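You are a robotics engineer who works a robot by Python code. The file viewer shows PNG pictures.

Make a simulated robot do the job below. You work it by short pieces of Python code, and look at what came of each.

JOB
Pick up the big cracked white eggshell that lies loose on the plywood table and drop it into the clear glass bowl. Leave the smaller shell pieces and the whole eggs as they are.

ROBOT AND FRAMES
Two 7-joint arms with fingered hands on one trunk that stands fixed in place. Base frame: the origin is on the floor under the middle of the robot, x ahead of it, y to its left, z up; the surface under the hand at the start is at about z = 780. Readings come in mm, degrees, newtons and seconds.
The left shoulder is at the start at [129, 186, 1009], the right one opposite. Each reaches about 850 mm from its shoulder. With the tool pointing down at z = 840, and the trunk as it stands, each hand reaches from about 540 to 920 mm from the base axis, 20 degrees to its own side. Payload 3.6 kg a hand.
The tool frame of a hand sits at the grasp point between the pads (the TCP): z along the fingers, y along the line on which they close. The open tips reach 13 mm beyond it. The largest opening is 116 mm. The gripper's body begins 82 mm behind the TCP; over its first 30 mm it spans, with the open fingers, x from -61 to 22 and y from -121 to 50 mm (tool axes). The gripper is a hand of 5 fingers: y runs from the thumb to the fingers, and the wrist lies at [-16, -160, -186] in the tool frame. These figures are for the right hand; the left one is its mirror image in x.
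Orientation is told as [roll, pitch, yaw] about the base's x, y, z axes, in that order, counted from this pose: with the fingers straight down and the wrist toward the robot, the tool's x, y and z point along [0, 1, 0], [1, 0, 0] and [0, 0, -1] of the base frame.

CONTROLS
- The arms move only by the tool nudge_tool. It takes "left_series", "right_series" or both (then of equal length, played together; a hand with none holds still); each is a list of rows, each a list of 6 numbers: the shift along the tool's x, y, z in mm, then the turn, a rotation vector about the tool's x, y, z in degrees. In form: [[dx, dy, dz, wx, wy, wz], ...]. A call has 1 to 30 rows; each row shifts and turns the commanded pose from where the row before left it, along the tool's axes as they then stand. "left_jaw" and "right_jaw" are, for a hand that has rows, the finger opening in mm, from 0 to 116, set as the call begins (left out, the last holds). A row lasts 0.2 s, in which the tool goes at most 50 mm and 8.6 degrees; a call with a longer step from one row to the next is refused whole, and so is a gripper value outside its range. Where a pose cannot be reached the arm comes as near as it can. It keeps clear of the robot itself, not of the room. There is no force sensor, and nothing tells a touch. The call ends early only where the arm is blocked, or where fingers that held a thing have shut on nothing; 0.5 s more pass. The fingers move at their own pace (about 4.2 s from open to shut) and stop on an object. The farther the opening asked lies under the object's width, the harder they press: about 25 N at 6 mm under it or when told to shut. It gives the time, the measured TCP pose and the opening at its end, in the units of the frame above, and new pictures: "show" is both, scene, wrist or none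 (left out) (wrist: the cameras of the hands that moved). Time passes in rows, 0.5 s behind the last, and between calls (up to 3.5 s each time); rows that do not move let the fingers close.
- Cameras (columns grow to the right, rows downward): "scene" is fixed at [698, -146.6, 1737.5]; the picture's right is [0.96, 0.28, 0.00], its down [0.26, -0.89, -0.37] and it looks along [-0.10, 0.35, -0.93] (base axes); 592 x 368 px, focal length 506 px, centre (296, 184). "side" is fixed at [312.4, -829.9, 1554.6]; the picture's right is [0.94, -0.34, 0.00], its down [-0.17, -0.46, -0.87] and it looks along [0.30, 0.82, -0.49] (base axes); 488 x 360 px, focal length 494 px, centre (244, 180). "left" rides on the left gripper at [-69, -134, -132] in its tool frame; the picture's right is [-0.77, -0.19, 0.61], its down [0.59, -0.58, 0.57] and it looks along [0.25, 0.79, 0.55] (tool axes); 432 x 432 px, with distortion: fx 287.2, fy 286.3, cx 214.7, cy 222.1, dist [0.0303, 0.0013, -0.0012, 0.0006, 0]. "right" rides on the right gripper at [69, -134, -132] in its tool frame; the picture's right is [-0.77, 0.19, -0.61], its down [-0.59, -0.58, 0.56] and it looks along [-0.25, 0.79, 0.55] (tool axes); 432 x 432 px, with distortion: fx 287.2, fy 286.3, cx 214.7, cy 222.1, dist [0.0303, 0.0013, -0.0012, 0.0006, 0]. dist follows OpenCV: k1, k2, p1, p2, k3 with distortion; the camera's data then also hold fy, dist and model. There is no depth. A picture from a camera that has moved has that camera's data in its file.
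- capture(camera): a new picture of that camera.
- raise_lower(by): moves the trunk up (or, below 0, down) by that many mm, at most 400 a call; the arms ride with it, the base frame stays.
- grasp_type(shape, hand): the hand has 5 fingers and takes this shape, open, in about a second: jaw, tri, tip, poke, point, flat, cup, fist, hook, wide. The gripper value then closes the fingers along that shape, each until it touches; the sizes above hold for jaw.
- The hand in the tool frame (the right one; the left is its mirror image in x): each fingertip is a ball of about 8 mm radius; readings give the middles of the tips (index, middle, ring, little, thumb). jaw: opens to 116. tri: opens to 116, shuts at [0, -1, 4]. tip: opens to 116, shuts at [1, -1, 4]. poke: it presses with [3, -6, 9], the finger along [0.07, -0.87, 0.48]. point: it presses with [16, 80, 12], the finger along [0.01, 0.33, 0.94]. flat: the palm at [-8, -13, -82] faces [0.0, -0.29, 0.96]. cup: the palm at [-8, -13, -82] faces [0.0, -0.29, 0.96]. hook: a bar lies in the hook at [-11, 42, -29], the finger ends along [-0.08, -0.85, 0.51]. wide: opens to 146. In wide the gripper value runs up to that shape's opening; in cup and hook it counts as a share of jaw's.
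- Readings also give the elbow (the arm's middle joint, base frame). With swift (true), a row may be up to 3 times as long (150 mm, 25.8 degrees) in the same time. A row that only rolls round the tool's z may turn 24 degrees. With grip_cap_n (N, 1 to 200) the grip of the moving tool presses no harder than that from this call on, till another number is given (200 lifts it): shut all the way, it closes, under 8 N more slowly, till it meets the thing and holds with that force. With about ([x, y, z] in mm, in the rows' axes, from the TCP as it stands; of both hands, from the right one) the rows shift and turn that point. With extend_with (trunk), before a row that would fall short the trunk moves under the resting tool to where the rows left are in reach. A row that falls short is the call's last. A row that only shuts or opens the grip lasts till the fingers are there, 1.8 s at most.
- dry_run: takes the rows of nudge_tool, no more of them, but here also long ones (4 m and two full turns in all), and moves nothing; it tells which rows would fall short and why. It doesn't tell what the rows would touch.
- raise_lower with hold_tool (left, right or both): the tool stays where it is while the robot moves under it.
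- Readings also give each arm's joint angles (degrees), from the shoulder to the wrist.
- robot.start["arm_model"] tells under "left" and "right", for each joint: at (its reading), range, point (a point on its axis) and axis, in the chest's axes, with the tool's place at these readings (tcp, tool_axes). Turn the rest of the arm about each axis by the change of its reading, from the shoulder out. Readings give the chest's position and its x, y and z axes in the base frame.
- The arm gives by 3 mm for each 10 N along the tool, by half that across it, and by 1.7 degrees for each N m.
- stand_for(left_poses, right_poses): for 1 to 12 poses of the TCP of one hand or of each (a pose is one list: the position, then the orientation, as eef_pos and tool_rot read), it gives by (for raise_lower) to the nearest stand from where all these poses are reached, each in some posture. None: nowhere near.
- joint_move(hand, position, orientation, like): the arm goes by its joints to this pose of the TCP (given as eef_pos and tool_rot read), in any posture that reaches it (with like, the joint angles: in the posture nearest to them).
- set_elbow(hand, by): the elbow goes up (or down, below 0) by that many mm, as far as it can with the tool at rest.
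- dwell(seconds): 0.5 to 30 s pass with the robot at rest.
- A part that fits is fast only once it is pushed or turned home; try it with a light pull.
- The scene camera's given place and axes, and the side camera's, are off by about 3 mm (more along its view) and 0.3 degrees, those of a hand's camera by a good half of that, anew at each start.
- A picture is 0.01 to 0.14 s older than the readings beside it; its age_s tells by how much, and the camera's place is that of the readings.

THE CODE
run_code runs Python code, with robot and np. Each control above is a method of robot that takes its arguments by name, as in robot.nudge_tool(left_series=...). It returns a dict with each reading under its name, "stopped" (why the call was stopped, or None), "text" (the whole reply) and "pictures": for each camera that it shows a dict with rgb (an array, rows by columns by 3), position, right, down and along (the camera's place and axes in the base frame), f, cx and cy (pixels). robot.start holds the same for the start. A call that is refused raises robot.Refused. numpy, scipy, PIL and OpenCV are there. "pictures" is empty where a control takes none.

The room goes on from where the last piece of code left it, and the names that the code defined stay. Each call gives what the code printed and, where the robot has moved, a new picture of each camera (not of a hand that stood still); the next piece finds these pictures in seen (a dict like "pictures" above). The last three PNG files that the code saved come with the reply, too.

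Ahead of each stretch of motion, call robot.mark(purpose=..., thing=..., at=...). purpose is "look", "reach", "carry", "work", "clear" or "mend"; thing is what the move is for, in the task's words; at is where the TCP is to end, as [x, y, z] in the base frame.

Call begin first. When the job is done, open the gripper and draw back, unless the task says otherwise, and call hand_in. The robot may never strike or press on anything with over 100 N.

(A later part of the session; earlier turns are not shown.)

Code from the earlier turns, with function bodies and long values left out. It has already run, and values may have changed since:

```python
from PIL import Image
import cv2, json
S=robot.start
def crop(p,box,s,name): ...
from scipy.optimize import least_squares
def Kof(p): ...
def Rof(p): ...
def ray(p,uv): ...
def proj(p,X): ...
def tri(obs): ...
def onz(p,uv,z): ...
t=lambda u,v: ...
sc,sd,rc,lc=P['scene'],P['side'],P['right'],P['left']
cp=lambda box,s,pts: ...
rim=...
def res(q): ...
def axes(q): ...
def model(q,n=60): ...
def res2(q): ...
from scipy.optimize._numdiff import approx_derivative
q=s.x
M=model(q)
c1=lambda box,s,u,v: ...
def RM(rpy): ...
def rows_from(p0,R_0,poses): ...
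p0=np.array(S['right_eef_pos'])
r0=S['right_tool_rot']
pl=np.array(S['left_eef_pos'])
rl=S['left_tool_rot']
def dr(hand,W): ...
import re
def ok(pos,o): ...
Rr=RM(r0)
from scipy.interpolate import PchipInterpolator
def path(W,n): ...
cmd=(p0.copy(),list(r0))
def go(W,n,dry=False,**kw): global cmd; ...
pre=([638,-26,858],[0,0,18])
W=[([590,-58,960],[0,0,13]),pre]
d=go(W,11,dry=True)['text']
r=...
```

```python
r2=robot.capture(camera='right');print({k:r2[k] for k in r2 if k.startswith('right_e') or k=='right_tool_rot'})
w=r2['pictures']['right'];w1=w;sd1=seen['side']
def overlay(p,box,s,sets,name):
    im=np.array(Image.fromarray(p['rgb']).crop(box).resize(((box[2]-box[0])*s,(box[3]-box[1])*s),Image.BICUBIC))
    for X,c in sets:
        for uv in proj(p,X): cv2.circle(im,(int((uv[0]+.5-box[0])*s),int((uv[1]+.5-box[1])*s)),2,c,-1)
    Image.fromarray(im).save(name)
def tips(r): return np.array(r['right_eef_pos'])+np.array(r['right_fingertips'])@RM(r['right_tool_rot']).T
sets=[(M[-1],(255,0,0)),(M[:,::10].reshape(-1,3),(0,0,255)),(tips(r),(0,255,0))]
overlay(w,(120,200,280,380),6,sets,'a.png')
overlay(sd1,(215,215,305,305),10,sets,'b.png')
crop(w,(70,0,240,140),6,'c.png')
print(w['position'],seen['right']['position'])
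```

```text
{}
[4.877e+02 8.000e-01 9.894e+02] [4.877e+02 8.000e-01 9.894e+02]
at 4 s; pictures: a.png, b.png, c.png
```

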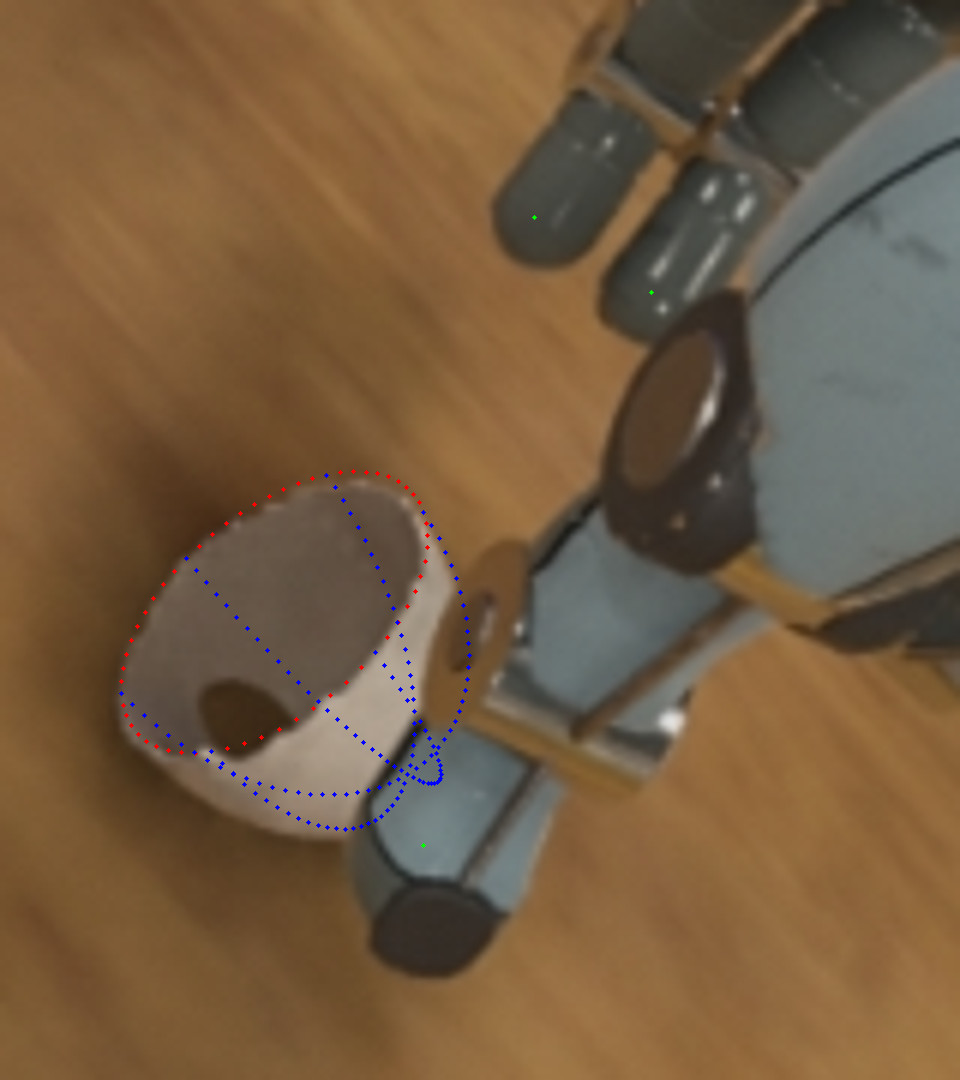

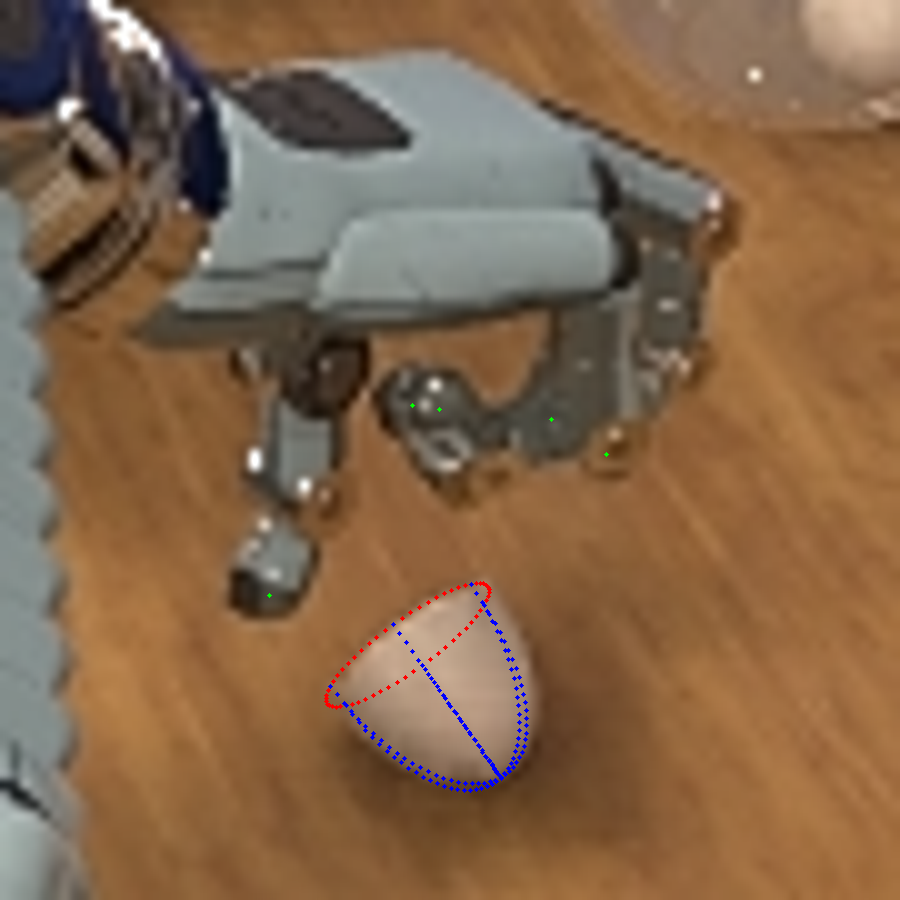

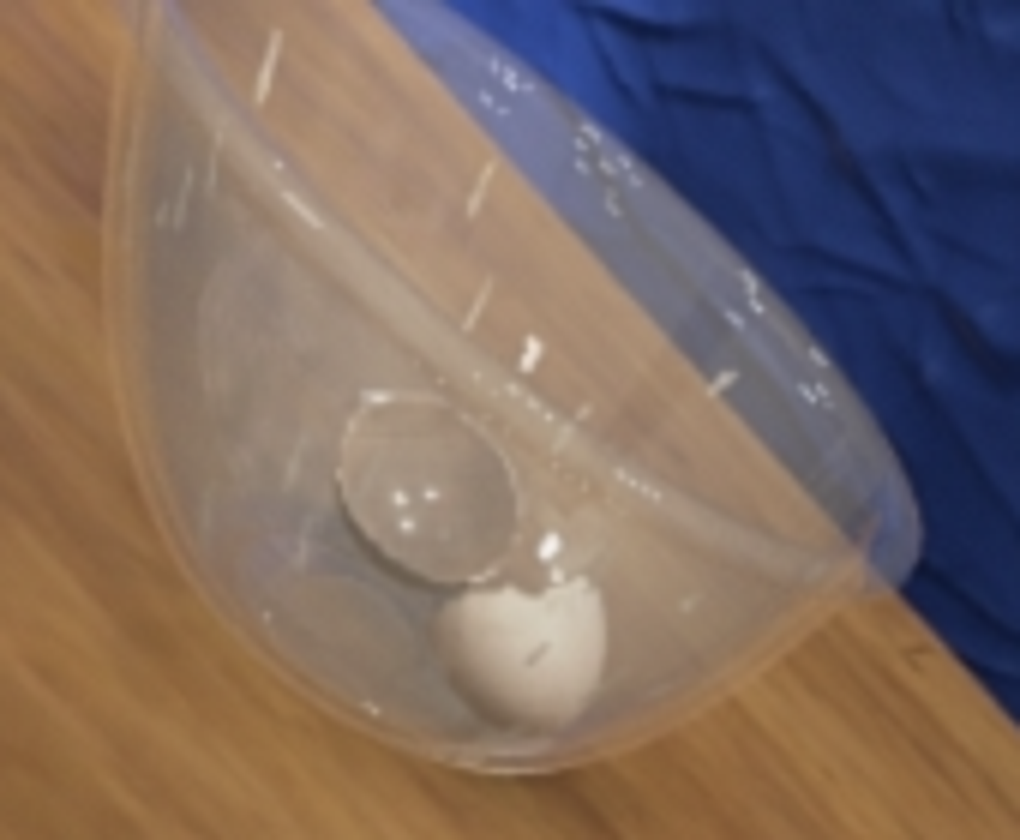

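```python
def brief(r): print({k:r[k] for k in ('stopped','time_s','right_eef_pos','right_tool_rot','right_gripper_width','right_fingertips','right_elbow','left_eef_pos','chest position')})
np.set_printoptions(suppress=True)
r=go([([639.3,-26.3,805.5],[0,0,18])],4);brief(r)
```

```text
{'stopped': None, 'time_s': 4.9, 'right_eef_pos': [638.4, -25.6, 804.6], 'right_tool_rot': [-0.1, 0.2, 18.2], 'right_gripper_width': 72.3, 'right_fingertips': [[9.0, 44.4, 5.7], [-10.5, 44.0, 3.6], [-24.5, -25.4, -51.6], [-36.7, -28.3, -59.4], [-0.6, -45.0, 5.3]], 'right_elbow': [387.0, -356.7, 967.5], 'left_eef_pos': [512.9, 259.7, 1135.2], 'chest position': [84.5, -0.2, 1001.2]}
at 5 s; pictures: scene, right, side
```

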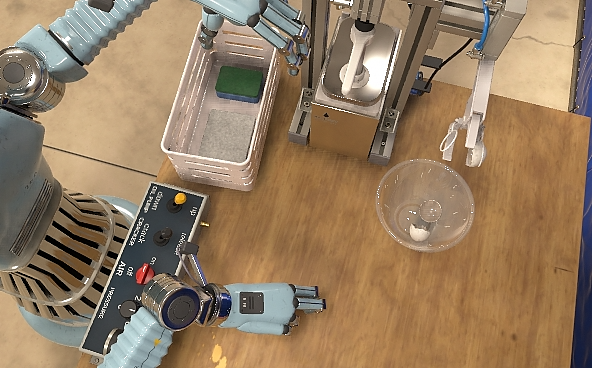

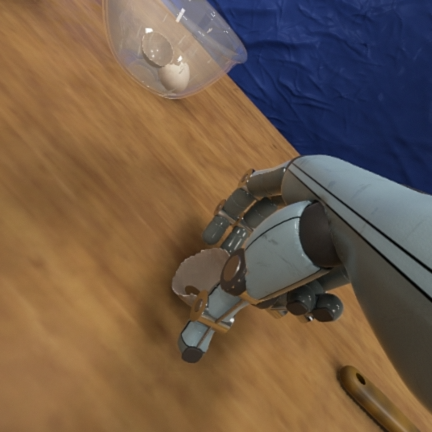

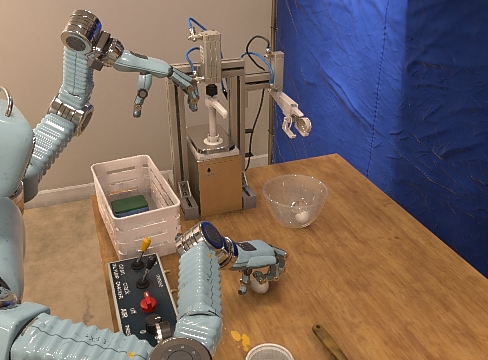

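```python
sets=[(M[-1],(255,0,0)),(tips(r),(0,255,0))]
overlay(seen['right'],(140,200,300,380),6,sets,'a.png')
overlay(seen['side'],(215,230,305,320),10,sets,'b.png')
a,e1,e2=axes(q);print(((tips(r)-M[-1].mean(0))@np.array([a,e1,e2]).T).round(1))
```

```text
[[ -3.8  43.7  -6.5]
 [-20.5  43.4   3.8]
 [ -9.5 -25.8  60. ]
 [-17.1 -28.6  72.3]
 [-12.5 -45.7  -1.6]]
at 5 s; pictures: a.png, b.png
```

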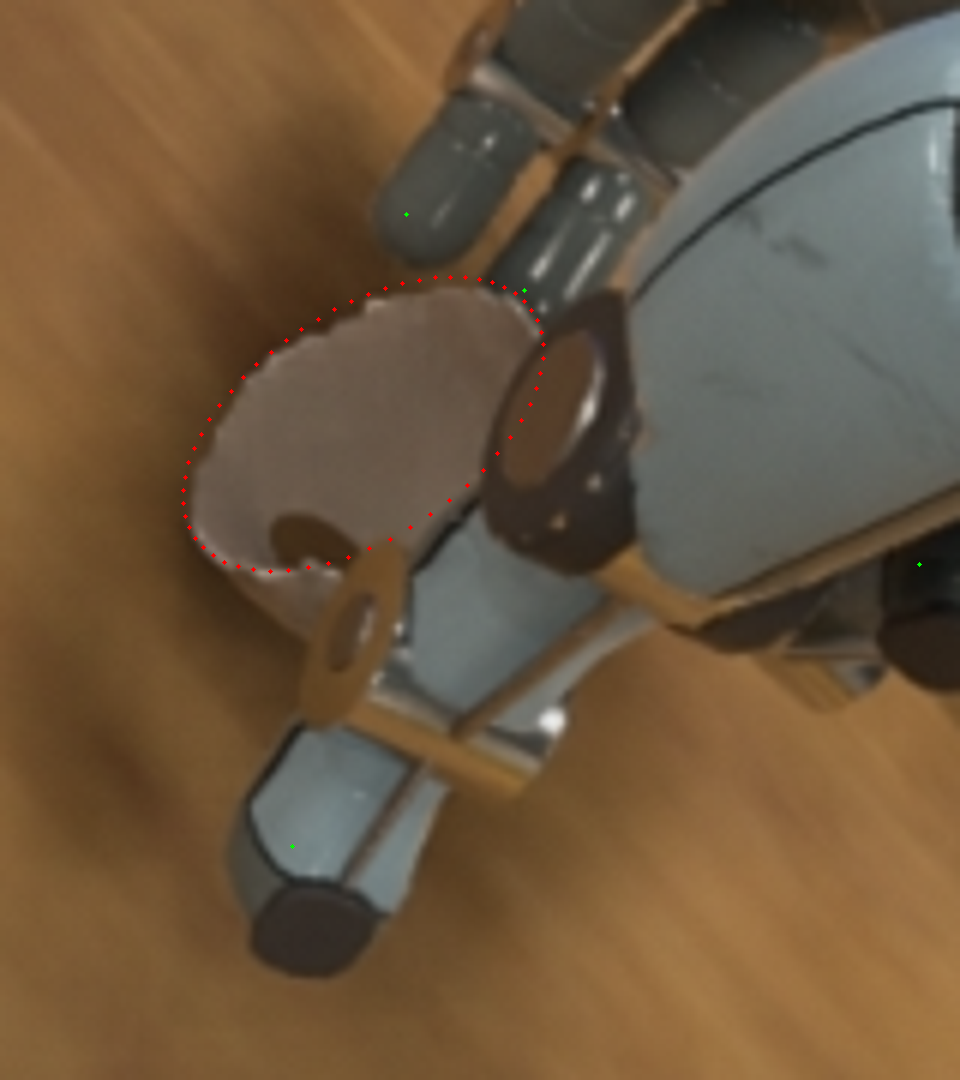

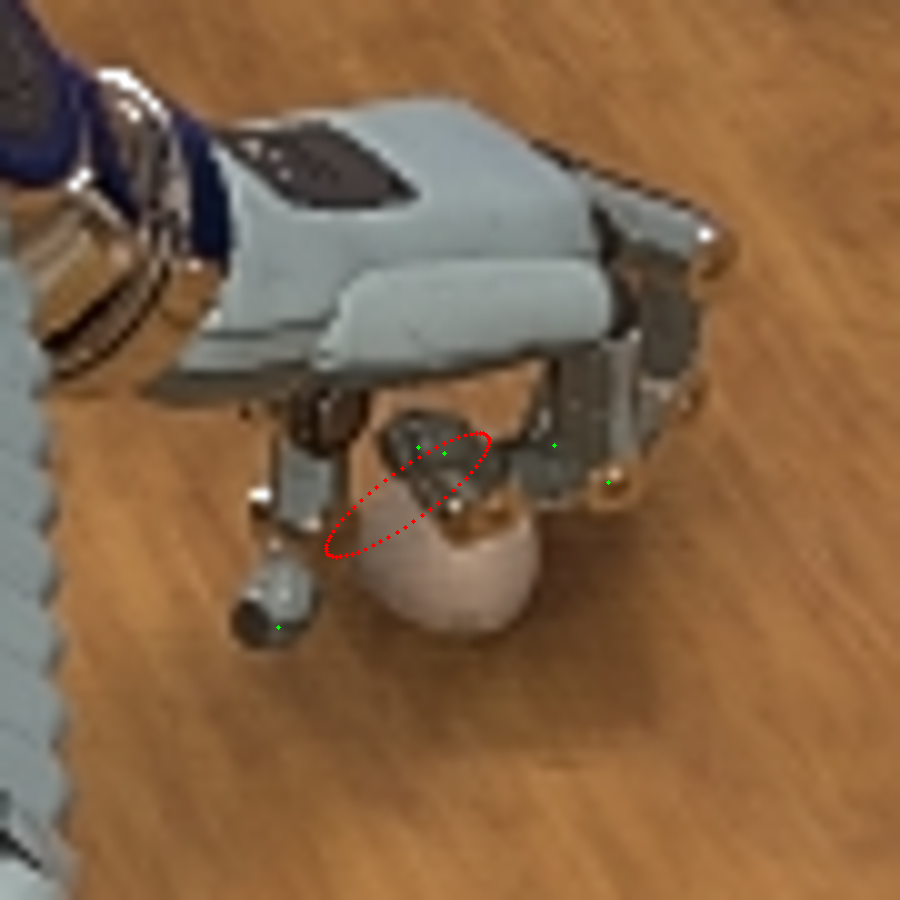

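```python
r=robot.nudge_tool(right_series=[[0]*6],right_jaw=0,grip_cap_n=3);brief(r)
```

```text
{'stopped': None, 'time_s': 6.8, 'right_eef_pos': [638.1, -25.5, 804.5], 'right_tool_rot': [-0.1, 0.2, 18.2], 'right_gripper_width': 43.1, 'right_fingertips': [[8.5, 30.1, 5.1], [-8.9, 27.4, 5.1], [-24.9, -26.7, -55.5], [-37.0, -27.6, -63.4], [-0.3, -29.1, 5.7]], 'right_elbow': [387.0, -356.7, 967.5], 'left_eef_pos': [512.9, 259.7, 1135.2], 'chest position': [84.5, -0.2, 1001.3]}
at 7 s; pictures: scene, right, side
```

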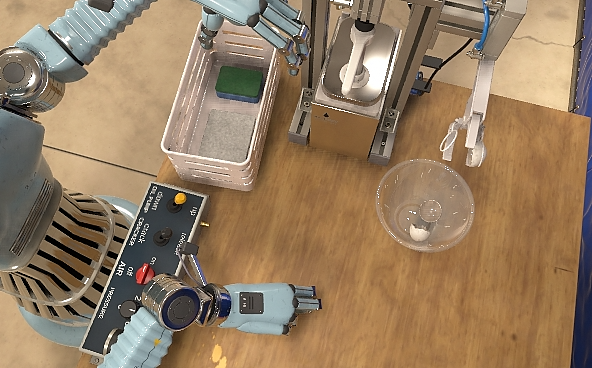

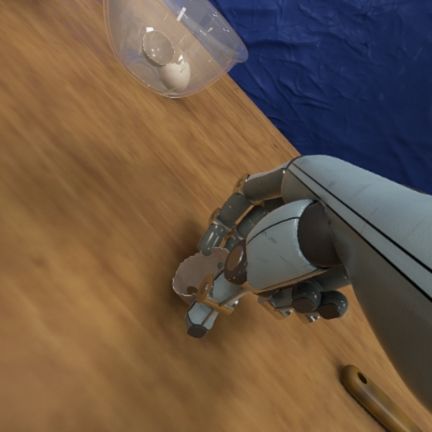

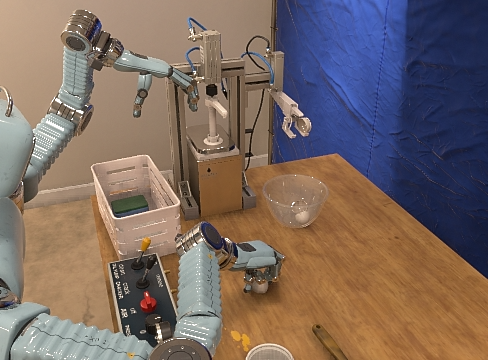

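```python
rg=r
# bowl profile fit
sil=[(w1,cp((70,0),6,[(135,10),(110,150),(102,260),(120,420),(190,570),(300,690),(420,755),(520,774),(620,745),(750,665),(850,600),(905,585),(922,530),(880,410),(760,260),(600,100)])),
     (sd,cp((240,80),7,[(158,775),(185,850),(225,940),(300,1015),(390,1038),(480,1020),(550,945),(595,860),(623,785),(390,658)])),
     (lc,cp((150,110),6,[(572,670),(610,550),(750,415),(920,366),(1030,420),(1060,510),(1070,630),(1020,750),(930,820),(830,838),(720,810),(620,770)])),
     rim[0]]
def bm(b,n=72,m=30):
    th=np.linspace(0,2*np.pi,n,endpoint=False);C=np.c_[np.cos(th),np.sin(th),0*th];o=[]
    for f in np.linspace(0,1,m)**2:
        z=781+(b[2]-781)*f;rr=b[5]+(b[4]-b[5])*(b[6]*np.sqrt(f)+(1-b[6])*f);o.append(np.r_[b[:2],z]+rr*C)
    o.append(b[:3]+b[3]*C);return np.array(o)
def res3(b):
    B=bm(b).reshape(-1,3);o=[]
    for p,pts in sil:
        H=cv2.convexHull(proj(p,B).astype(np.float32));k=np.linalg.norm(p['position']-b[:3])/p['f']
        o+=[k*cv2.pointPolygonTest(H,x,True) for x in pts]
    return np.array(o)
s=least_squares(res3,[836,207,880,89,84,28,1.2],jac=lambda b:approx_derivative(res3,b,abs_step=0.03));b=s.x;print(b.round(2),np.abs(s.fun).mean())
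B=bm(b);print([(round(x[0,2]),round(x[0,0]-b[0])) for x in B[::3]])
def chain(L,n=5):
    L=np.array(L,float);return np.vstack([np.linspace(L[i],L[i+1],n) for i in range(len(L)-1)])
def hand(wd):
    h=wd/2+8;e=h-29.5
    return dict(thumb=chain([(0,-h,5,10),(0,-37-.8*e,-18,13),(2,-38-.4*e,-50,16),(3,-55,-88,22)]),
    index=chain([(9,h,5,8.5),(10,47+.8*e,-10,10),(12,60+.4*e,-48,11),(12,30,-95,13)]),
    middle=chain([(-10,h,5,8.5),(-10,47+.8*e,-10,10),(-10,62+.4*e,-48,11),(-10,32,-95,13)]),
    ring=chain([(-25,-27,-55,9),(-27,-12,-35,10),(-29,25,-42,11),(-30,28,-95,13)]),
    little=chain([(-37,-28,-63,9),(-42,-14,-42,10),(-48,18,-48,11),(-50,20,-95,13)]),
    palm=np.vstack([chain([(x,25,-98,16),(x,-85,-125,22)],8) for x in (-45,-25,-5,8)]),
    wrist=chain([(-16,-100,-145,38),(-16,-160,-186,55)]),cam=np.array([[69,-134,-132,28.]]))
Rg=RM(rg['right_tool_rot']);pg=np.array(rg['right_eef_pos'])
def ov2(p,box,s,name,pos,R,wd):
    im=np.array(Image.fromarray(p['rgb']).crop(box).resize(((box[2]-box[0])*s,(box[3]-box[1])*s),Image.BICUBIC))
    for k,H in hand(wd).items():
        if 'dist' in p and k in('palm','wrist','cam'):continue
        X=pos+H[:,:3]@R.T
        for uv,x,h in zip(proj(p,X),X,H):
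            cv2.circle(im,(int((uv[0]+.5-box[0])*s),int((uv[1]+.5-box[1])*s)),int(h[3]*p['f']/((x-p['position'])@p['along'])*s),(0,255,0),1)
    Image.fromarray(im).save(name)
ov2(seen['side'],(170,210,300,310),8,'a.png',pg,Rg,43)
ov2(seen['right'],(160,140,360,350),5,'b.png',pg,Rg,43)
crop(seen['right'],(160,190,290,350),7,'c.png')
```

```text
[836.78 207.66 881.69  88.76  87.76  29.31   1.26] 1.554418766999842
[(781, 29), (782, 37), (785, 44), (791, 51), (798, 57), (808, 63), (820, 69), (834, 75), (850, 80), (868, 85), (882, 89)]
at 7 s; pictures: a.png, b.png, c.png
```

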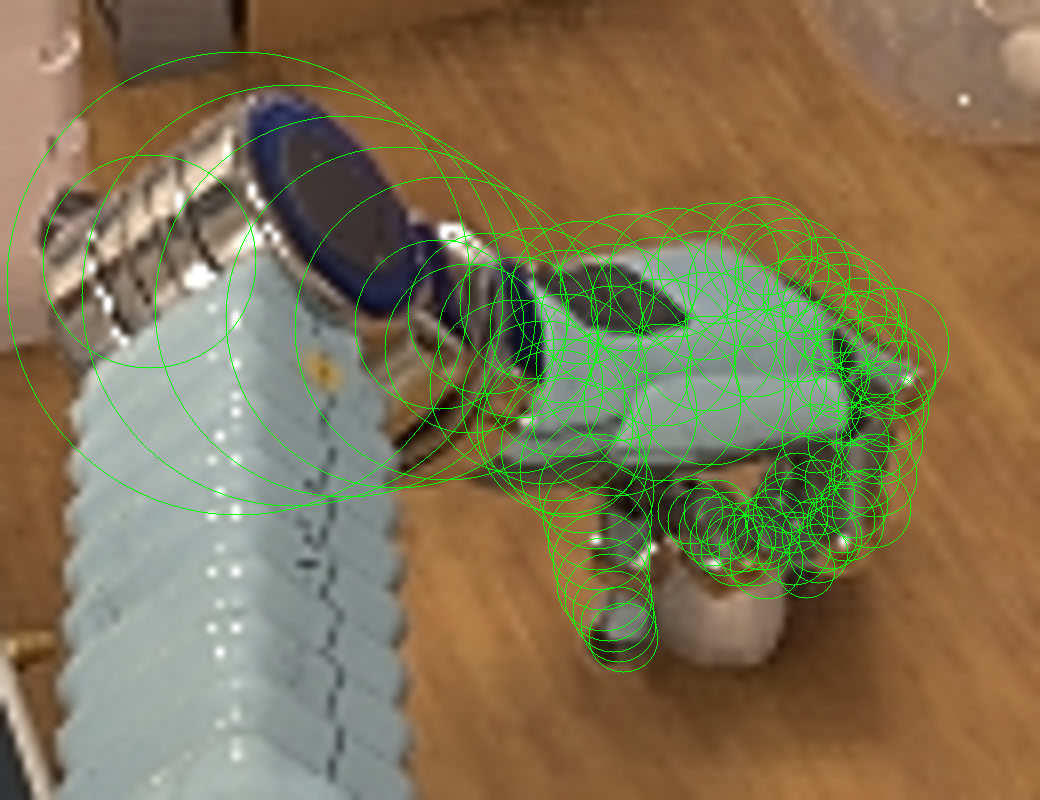

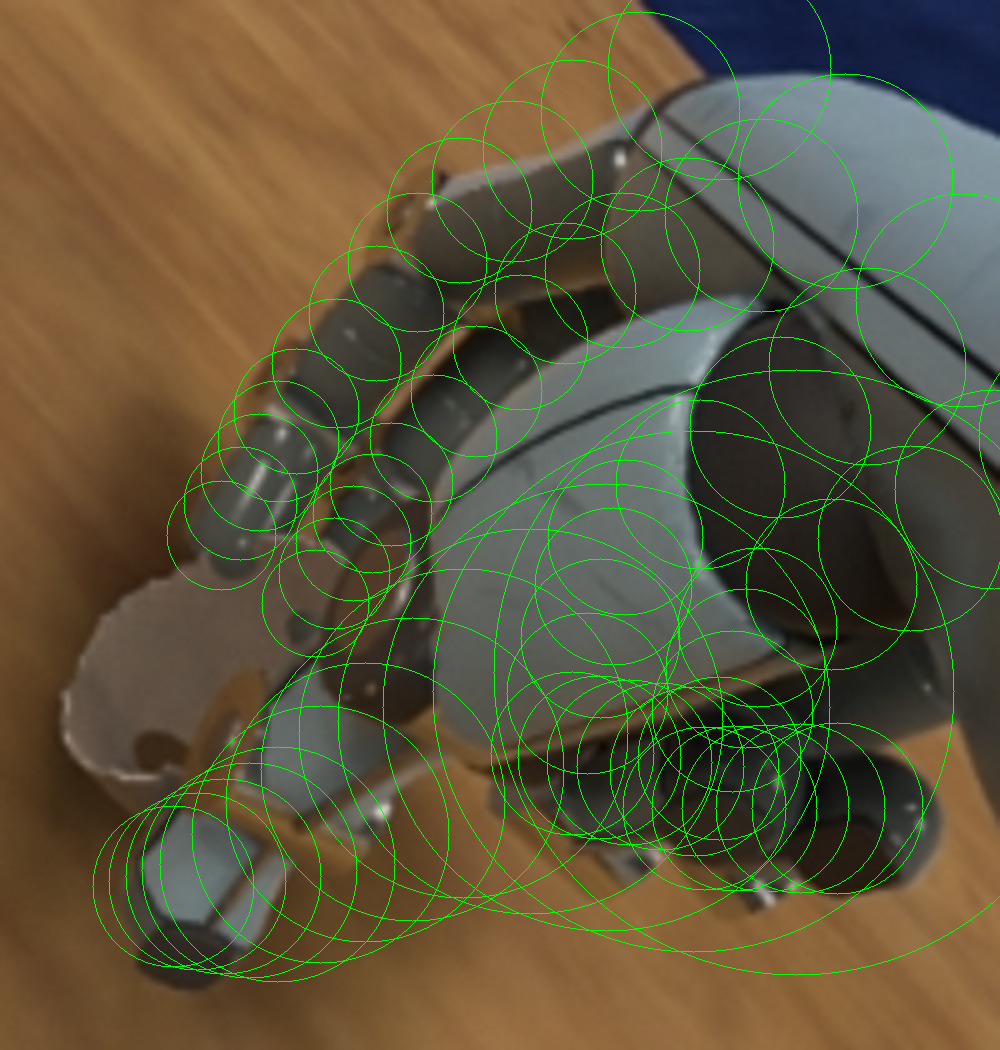

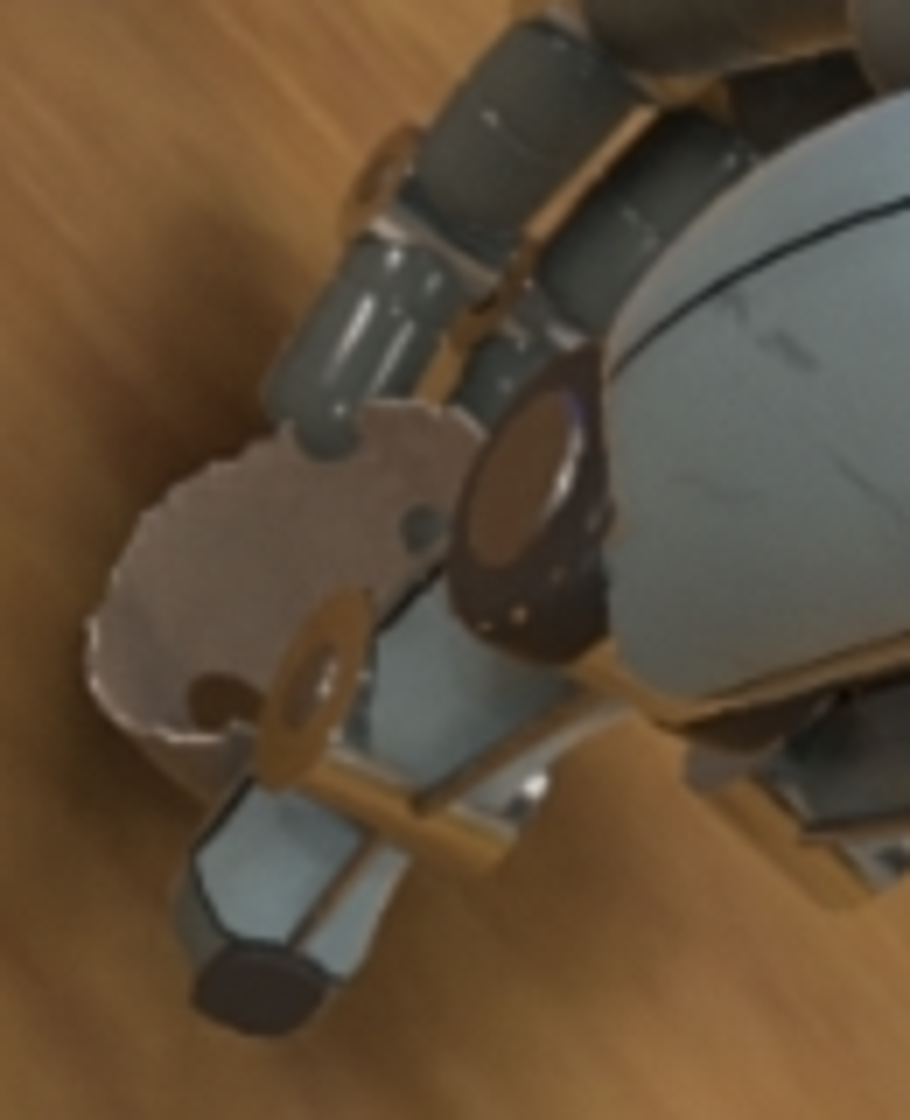

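```python
from scipy.spatial import cKDTree
bi=b.copy();bi[3:6]-=6;Bi=bm(bi,180,60).reshape(-1,3);Bi[:,2]=np.maximum(Bi[:,2],787)
TB=cKDTree(np.vstack([Bi,bm(b,180,40).reshape(-1,3)]))
Msh=(M.reshape(-1,3)-pg)@Rg
pcs=np.array([[847.5,177.6,806.3,22],[860.6,224.5,807,22]])
boxes=dict(cracker=([815,215,1015],[890,420,1110]),nozzle=([640,238,1088],[672,380,1140]),disp=([595,300,780],[722,480,990]))
def clr(pos,o,wd,shell=True):
    R=RM(o) if np.ndim(o)==1 else o;d={}
    for k,H in hand(wd).items():
        X=pos+H[:,:3]@R.T;d[k]=(TB.query(X)[0]-H[:,3]).min()
        d['pcs']=min(d.get('pcs',999),(np.linalg.norm(X[:,None]-pcs[:,:3],axis=2)-H[:,3:]-pcs[:,3]).min())
        for n,(lo,hi) in boxes.items(): d[n]=min(d.get(n,999),(np.linalg.norm(X-np.clip(X,lo,hi),axis=1)-H[:,3]).min())
    if shell:
        X=pos+Msh@R.T;d['shell']=TB.query(X)[0].min();d['sh_pcs']=(np.linalg.norm(X[:,None]-pcs[:,:3],axis=2)-pcs[:,3]).min()
    return {k:round(float(v)) for k,v in d.items()}
print(Msh.mean(0),Msh.min(0),Msh.max(0))
for pos in ([816,218,840],[816,218,830],[818,218,822],[820,222,825]):
  for o in ([0,-12,30],[0,-13,38],[10,-9,22],[-10,-12,42],[8,-12,30]):
    c=clr(np.array(pos,float),o,56);print(pos,o,ok(pos,o) if 0 else '',{k:v for k,v in c.items() if v<30},go([([645,-15,880],[0,-2,19]),([790,185,925],o),(pos,o)],20,dry=True)['text'].split('\n')[0][:110])
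```

```text
[-11.53413407   0.91482881   8.3431908 ] [-25.08799074 -21.61839661 -22.13774235] [19.3508075  23.54852236 23.76322298]
[816, 218, 840] [0, -12, 30]  {'thumb': -5, 'pcs': 6, 'index': 19, 'middle': 28, 'ring': 22, 'little': 20, 'shell': 20, 'sh_pcs': 10} every row is in reach
[816, 218, 840] [0, -13, 38]  {'thumb': -4, 'pcs': 8, 'index': 17, 'middle': 26, 'ring': 24, 'little': 22, 'shell': 20, 'sh_pcs': 9} every row is in reach
[816, 218, 840] [10, -9, 22]  {'thumb': -1, 'pcs': 2, 'index': 23, 'middle': 29, 'ring': 20, 'little': 15, 'shell': 19, 'sh_pcs': 10} every row is in reach
[816, 218, 840] [-10, -12, 42]  {'thumb': -6, 'pcs': 10, 'index': 13, 'middle': 24, 'ring': 27, 'little': 28, 'shell': 21, 'sh_pcs': 9} every row is in reach
[816, 218, 840] [8, -12, 30]  {'thumb': -3, 'pcs': 5, 'index': 21, 'middle': 28, 'ring': 21, 'little': 16, 'shell': 19, 'sh_pcs': 9} every row is in reach
[816, 218, 830] [0, -12, 30]  {'thumb': -11, 'pcs': -3, 'index': 16, 'middle': 25, 'ring': 20, 'little': 17, 'shell': 15, 'sh_pcs': 5} every row is in reach
[816, 218, 830] [0, -13, 38]  {'thumb': -11, 'pcs': -1, 'index': 14, 'middle': 23, 'ring': 22, 'little': 19, 'shell': 15, 'sh_pcs': 4} every row is in reach
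[816, 218, 830] [10, -9, 22]  {'thumb': -7, 'pcs': -7, 'index': 20, 'middle': 26, 'ring': 18, 'little': 12, 'palm': 26, 'shell': 15, 'sh_pcs': 5} right hand would fall short: row 20 (row 20: the arm is stretched; short by 9.0 mm and 0.0 degrees; the last p
[816, 218, 830] [-10, -12, 42]  {'thumb': -13, 'pcs': 0, 'index': 10, 'middle': 21, 'ring': 24, 'little': 24, 'palm': 29, 'shell': 16, 'sh_pcs': 4} every row is in reach
[816, 218, 830] [8, -12, 30]  {'thumb': -10, 'pcs': -5, 'index': 18, 'middle': 25, 'ring': 19, 'little': 14, 'palm': 25, 'shell': 15, 'sh_pcs': 5} every row is in reach
[818, 218, 822] [0, -12, 30]  {'thumb': -14, 'pcs': -12, 'index': 13, 'middle': 21, 'ring': 20, 'little': 16, 'palm': 24, 'shell': 12, 'sh_pcs': 0} every row is in reach
[818, 218, 822] [0, -13, 38]  {'thumb': -15, 'pcs': -9, 'index': 11, 'middle': 19, 'ring': 22, 'little': 18, 'palm': 22, 'shell': 12, 'sh_pcs': 0} right hand would fall short: row 19 (row 19: the arm is stretched; short by 5.0 mm and 0.0 degrees; the last p
[818, 218, 822] [10, -9, 22]  {'thumb': -10, 'pcs': -15, 'index': 16, 'middle': 21, 'ring': 17, 'little': 12, 'palm': 18, 'shell': 11, 'sh_pcs': 1} right hand would fall short: row 19 (row 19: the arm is stretched; short by 7.0 mm and 0.0 degrees; the last p
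[818, 218, 822] [-10, -12, 42]  {'thumb': -16, 'pcs': -7, 'index': 7, 'middle': 17, 'ring': 24, 'little': 23, 'palm': 21, 'shell': 12, 'sh_pcs': 0} every row is in reach
[818, 218, 822] [8, -12, 30]  {'thumb': -13, 'pcs': -13, 'index': 15, 'middle': 21, 'ring': 18, 'little': 13, 'palm': 17, 'shell': 12, 'sh_pcs': 0} every row is in reach
[820, 222, 825] [0, -12, 30]  {'thumb': -10, 'pcs': -8, 'index': 10, 'middle': 18, 'ring': 25, 'little': 21, 'palm': 27, 'shell': 13, 'sh_pcs': -1} right hand would fall short: row 19 (row 19: the arm is stretched; short by 6.0 mm and 0.0 degrees; the last p
[820, 222, 825] [0, -13, 38]  {'thumb': -10, 'pcs': -5, 'index': 8, 'middle': 16, 'ring': 27, 'little': 23, 'palm': 25, 'shell': 13, 'sh_pcs': -2} right hand would fall short: row 19 (row 19: the arm is stretched; short by 15.0 mm and 0.0 degrees; the last 
[820, 222, 825] [10, -9, 22]  {'thumb': -6, 'pcs': -13, 'index': 13, 'middle': 19, 'ring': 22, 'little': 17, 'palm': 21, 'shell': 13, 'sh_pcs': -1} right hand would fall short: row 19 (row 19: the arm is stretched; short by 16.0 mm and 0.0 degrees; the last 
[820, 222, 825] [-10, -12, 42]  {'thumb': -12, 'pcs': -3, 'index': 4, 'middle': 14, 'ring': 29, 'little': 28, 'palm': 24, 'shell': 14, 'sh_pcs': -2} right hand would fall short: row 19 (row 19: the arm is stretched; short by 10.0 mm and 0.0 degrees; the last 
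[820, 222, 825] [8, -12, 30]  {'thumb': -9, 'pcs': -9, 'index': 11, 'middle': 18, 'ring': 23, 'little': 18, 'palm': 19, 'shell': 13, 'sh_pcs': -1} right hand would fall short: row 19 (row 19: the arm is stretched; short by 14.0 mm and 0.0 degrees; the last
at 7 s; pictures: scene, side
```

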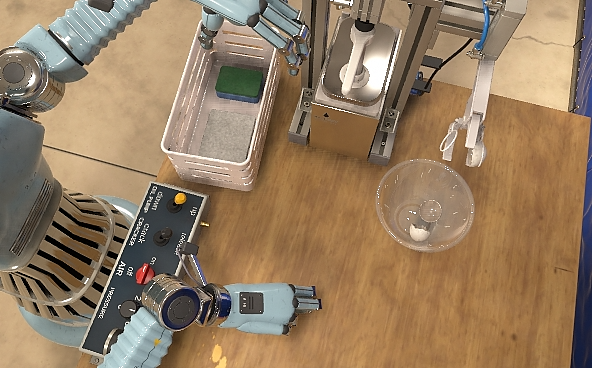

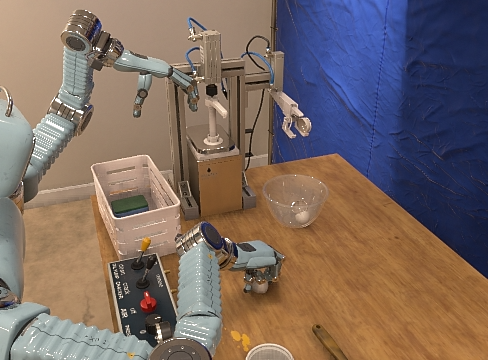

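```python
hand0=hand
def hand(wd):
    H=hand0(wd);h=wd/2+8;e=h-29.5
    H['thumb']=chain([(0,-h,5,10.5),(0,-31-.85*e,-18,12),(1,-29-.6*e,-50,15),(1,-43,-85,19)]);return H
ov2(sd,(110,120,260,240),7,'a.png',p0,RM(r0),116)
ov2(sd1,(200,200,310,300),8,'b.png',np.array([636.9,-23.9,855.5]),RM([-0.1,.3,18.2]),72)
oR=[0,-12.5,32]
W=[([648,-14,865],[0,-1,19]),([715,85,924],[0,-7,25]),([775,160,924],[0,-11,30]),([806,203,892],oR)]
for p_,R_ in path([cmd]+W,16)+path([W[-1],([816,220,860],oR),([816,221,843],oR)],6):
    c=clr(p_,R_,43);print(p_.round(),{k:v for k,v in c.items() if v<35})
print(clr(np.array([816,221,843.]),oR,54))
print(go(W+[([816,220,860],oR),([816,221,843],oR)],24,dry=True)['text'])
```

```text
[640. -26. 815.] {}
[641. -24. 830.] {}
[644. -20. 849.] {}
[648. -13. 866.] {}
[656.  -1. 883.] {}
[669.  18. 899.] {}
[686.  44. 913.] {}
[704.  70. 922.] {}
[722.  94. 924.] {}
[741. 117. 924.] {}
[759. 140. 924.] {'middle': 34, 'shell': 21}
[774. 159. 924.] {'thumb': 26, 'cracker': 25, 'shell': 19}
[786. 175. 919.] {'thumb': 16, 'cracker': 12, 'shell': 21}
[795. 188. 908.] {'thumb': 7, 'cracker': 9, 'shell': 22}
[802. 197. 898.] {'thumb': 9, 'cracker': 7, 'shell': 25}
[806. 203. 892.] {'thumb': 12, 'cracker': 9, 'shell': 28}
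[808. 207. 888.] {'thumb': 14, 'cracker': 11, 'shell': 29}
[812. 213. 880.] {'thumb': 16, 'cracker': 18, 'shell': 30}
[815. 218. 869.] {'thumb': 17, 'cracker': 29, 'index': 29, 'shell': 29, 'sh_pcs': 31}
[816. 220. 858.] {'thumb': 16, 'pcs': 24, 'index': 25, 'ring': 32, 'little': 33, 'shell': 26, 'sh_pcs': 21}
[816. 221. 848.] {'thumb': 12, 'pcs': 15, 'index': 22, 'middle': 32, 'ring': 27, 'little': 27, 'shell': 22, 'sh_pcs': 14}
[816. 221. 843.] {'thumb': 9, 'pcs': 10, 'index': 20, 'middle': 31, 'ring': 25, 'little': 24, 'shell': 20, 'sh_pcs': 11}
{'thumb': 7, 'pcs': 10, 'cracker': 54, 'nozzle': 112, 'disp': 77, 'index': 17, 'middle': 27, 'ring': 25, 'little': 24, 'palm': 44, 'wrist': 58, 'cam': 93, 'shell': 20, 'sh_pcs': 11}
every row is in reach
right fingertips at the last pose, as now bent (base frame): [[835.0, 246.0, 844.0], [842.0, 230.0, 843.0], [795.0, 181.0, 891.0], [799.0, 169.0, 899.0], [791.0, 208.0, 831.0]]
at 7 s; pictures: scene, side, a.png, b.png
```

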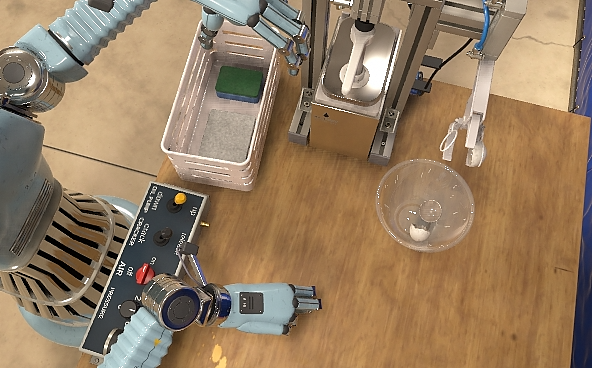

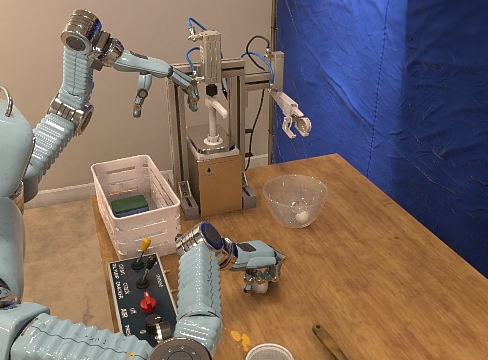

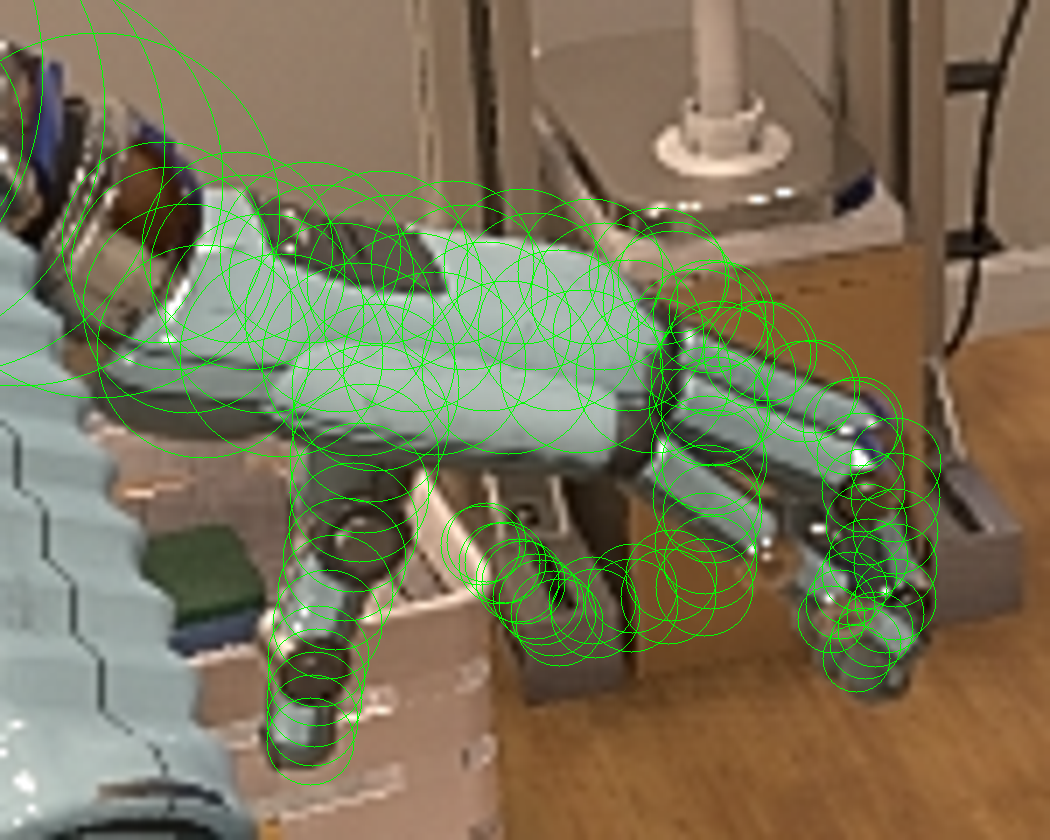

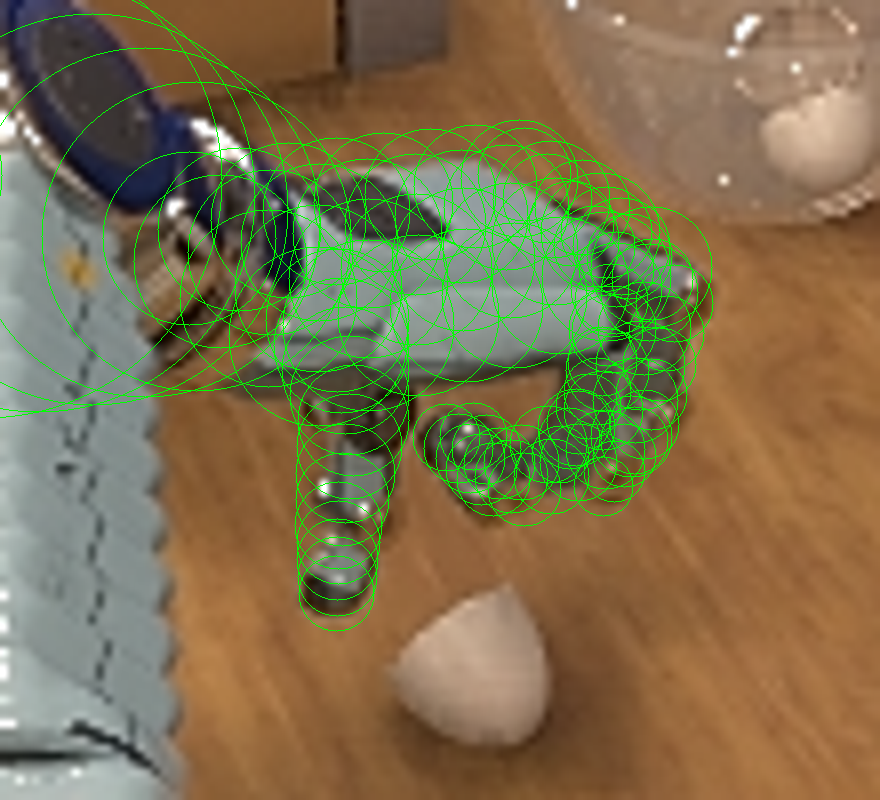

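```python
W=[([650,-15,865],[0,-1,19]),([730,65,922],[0,-7,24]),([795,135,924],[0,-11,28]),([822,172,904],[0,-12.5,30]),([823,191,884],[0,-12.5,31])]
W2=[([820,210,865],oR),([816.5,221,843],oR)]
for p_,R_ in path([cmd]+W,18)+path([W[-1]]+W2,6):
    c=clr(p_,R_,43);print(p_.round(),{k:v for k,v in c.items() if v<35})
print(go(W+W2,24,dry=True)['text'])
```

```text
[640. -26. 814.] {}
[641. -24. 827.] {}
[644. -22. 843.] {}
[648. -17. 860.] {}
[655. -10. 874.] {}
[667.   2. 889.] {}
[685.  19. 904.] {}
[705.  39. 915.] {}
[725.  60. 921.] {}
[744.  79. 923.] {}
[763.  99. 923.] {}
[781. 118. 924.] {'index': 34, 'middle': 34, 'shell': 22}
[796. 136. 924.] {'thumb': 26, 'shell': 19}
[811. 152. 918.] {'thumb': 15, 'cracker': 30, 'shell': 18}
[821. 167. 908.] {'thumb': 10, 'cracker': 21, 'shell': 23}
[822. 178. 899.] {'thumb': 14, 'cracker': 15, 'shell': 30}
[823. 186. 890.] {'thumb': 17, 'cracker': 15}
[823. 191. 884.] {'thumb': 18, 'cracker': 18, 'little': 33}
[823. 195. 881.] {'thumb': 18, 'cracker': 19, 'little': 32, 'sh_pcs': 33}
[821. 202. 874.] {'thumb': 20, 'cracker': 24, 'little': 31, 'sh_pcs': 29}
[820. 209. 866.] {'thumb': 19, 'pcs': 31, 'cracker': 32, 'ring': 34, 'little': 30, 'sh_pcs': 24}
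[819. 215. 856.] {'thumb': 17, 'pcs': 22, 'index': 28, 'ring': 30, 'little': 29, 'shell': 29, 'sh_pcs': 19}
[817. 219. 848.] {'thumb': 12, 'pcs': 14, 'index': 23, 'middle': 32, 'ring': 27, 'little': 26, 'shell': 23, 'sh_pcs': 13}
[816. 221. 843.] {'thumb': 9, 'pcs': 10, 'index': 20, 'middle': 30, 'ring': 26, 'little': 24, 'shell': 20, 'sh_pcs': 10}
every row is in reach
right fingertips at the last pose, as now bent (base frame): [[836.0, 246.0, 844.0], [843.0, 229.0, 843.0], [796.0, 181.0, 891.0], [800.0, 169.0, 899.0], [792.0, 208.0, 831.0]]
at 7 s; pictures: scene, side
```

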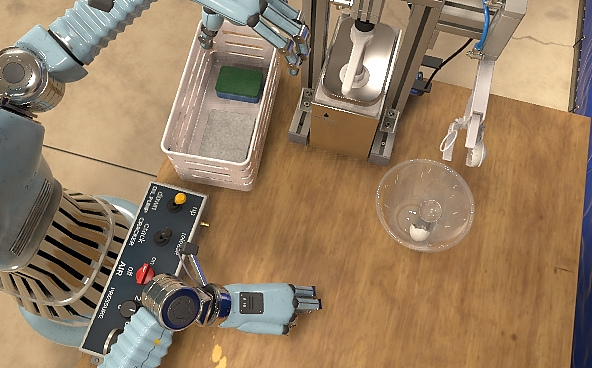

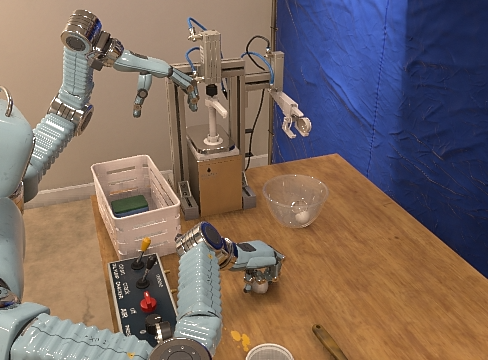

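```python
W=[([650,-15,865],[0,-1,19]),([730,65,924],[0,-7,24]),([795,133,927],[0,-11,28]),([822,170,909],[0,-12.5,30]),([823,191,884],[0,-12.5,31])]
robot.mark(purpose='carry',thing='big cracked white eggshell',at=[816,221,843])
r=go(W,18);brief(r)
```

```text
{'stopped': None, 'time_s': 11.5, 'right_eef_pos': [821.2, 192.5, 884.1], 'right_tool_rot': [-0.2, -12.3, 31.4], 'right_gripper_width': 43.0, 'right_fingertips': [[8.5, 30.1, 5.1], [-8.9, 27.4, 5.1], [-25.8, -26.9, -57.8], [-37.5, -27.0, -66.2], [-0.3, -29.1, 5.7]], 'right_elbow': [429.8, -95.2, 1005.8], 'left_eef_pos': [513.0, 259.9, 1135.1], 'chest position': [84.7, -0.0, 1000.8]}
at 12 s; pictures: scene, right, side
```

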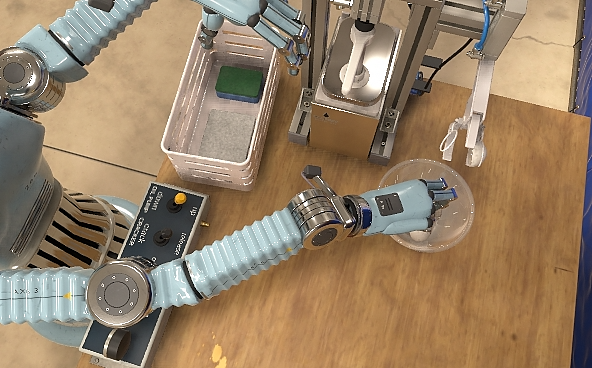

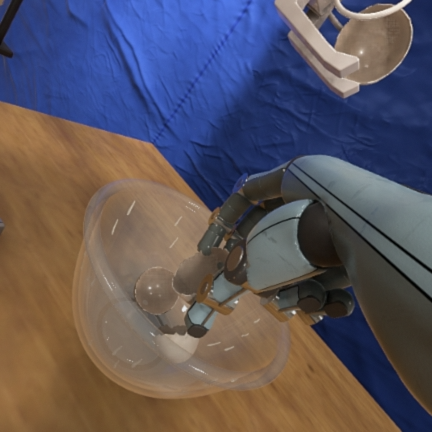

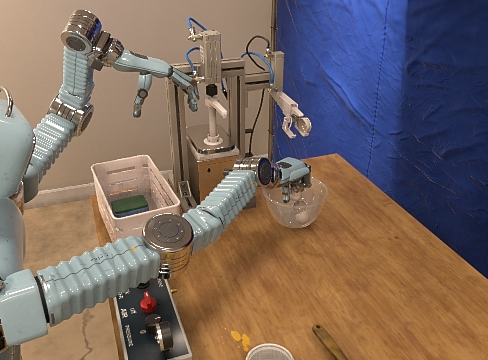

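```python
w2=seen['right']
overlay(w2,(60,165,310,410),4,[(bm(b)[-1],(255,0,0)),(bm(bi)[-1],(0,255,0)),(pcs[:,:3],(0,0,255)),(bm(b)[0]+[0,0,5],(255,255,0))],'a.png')
crop(seen['side'],(240,140,340,240),9,'b.png')
print(tri([(sc,c1((360,100),7,494,778)),(w2,(157,290)),(w1,c1((70,0),6,428,488))]))
```

```text
(array([860. , 224.8, 808.4]), [1.2, 0.8, 0.5])
at 12 s; pictures: a.png, b.png
```

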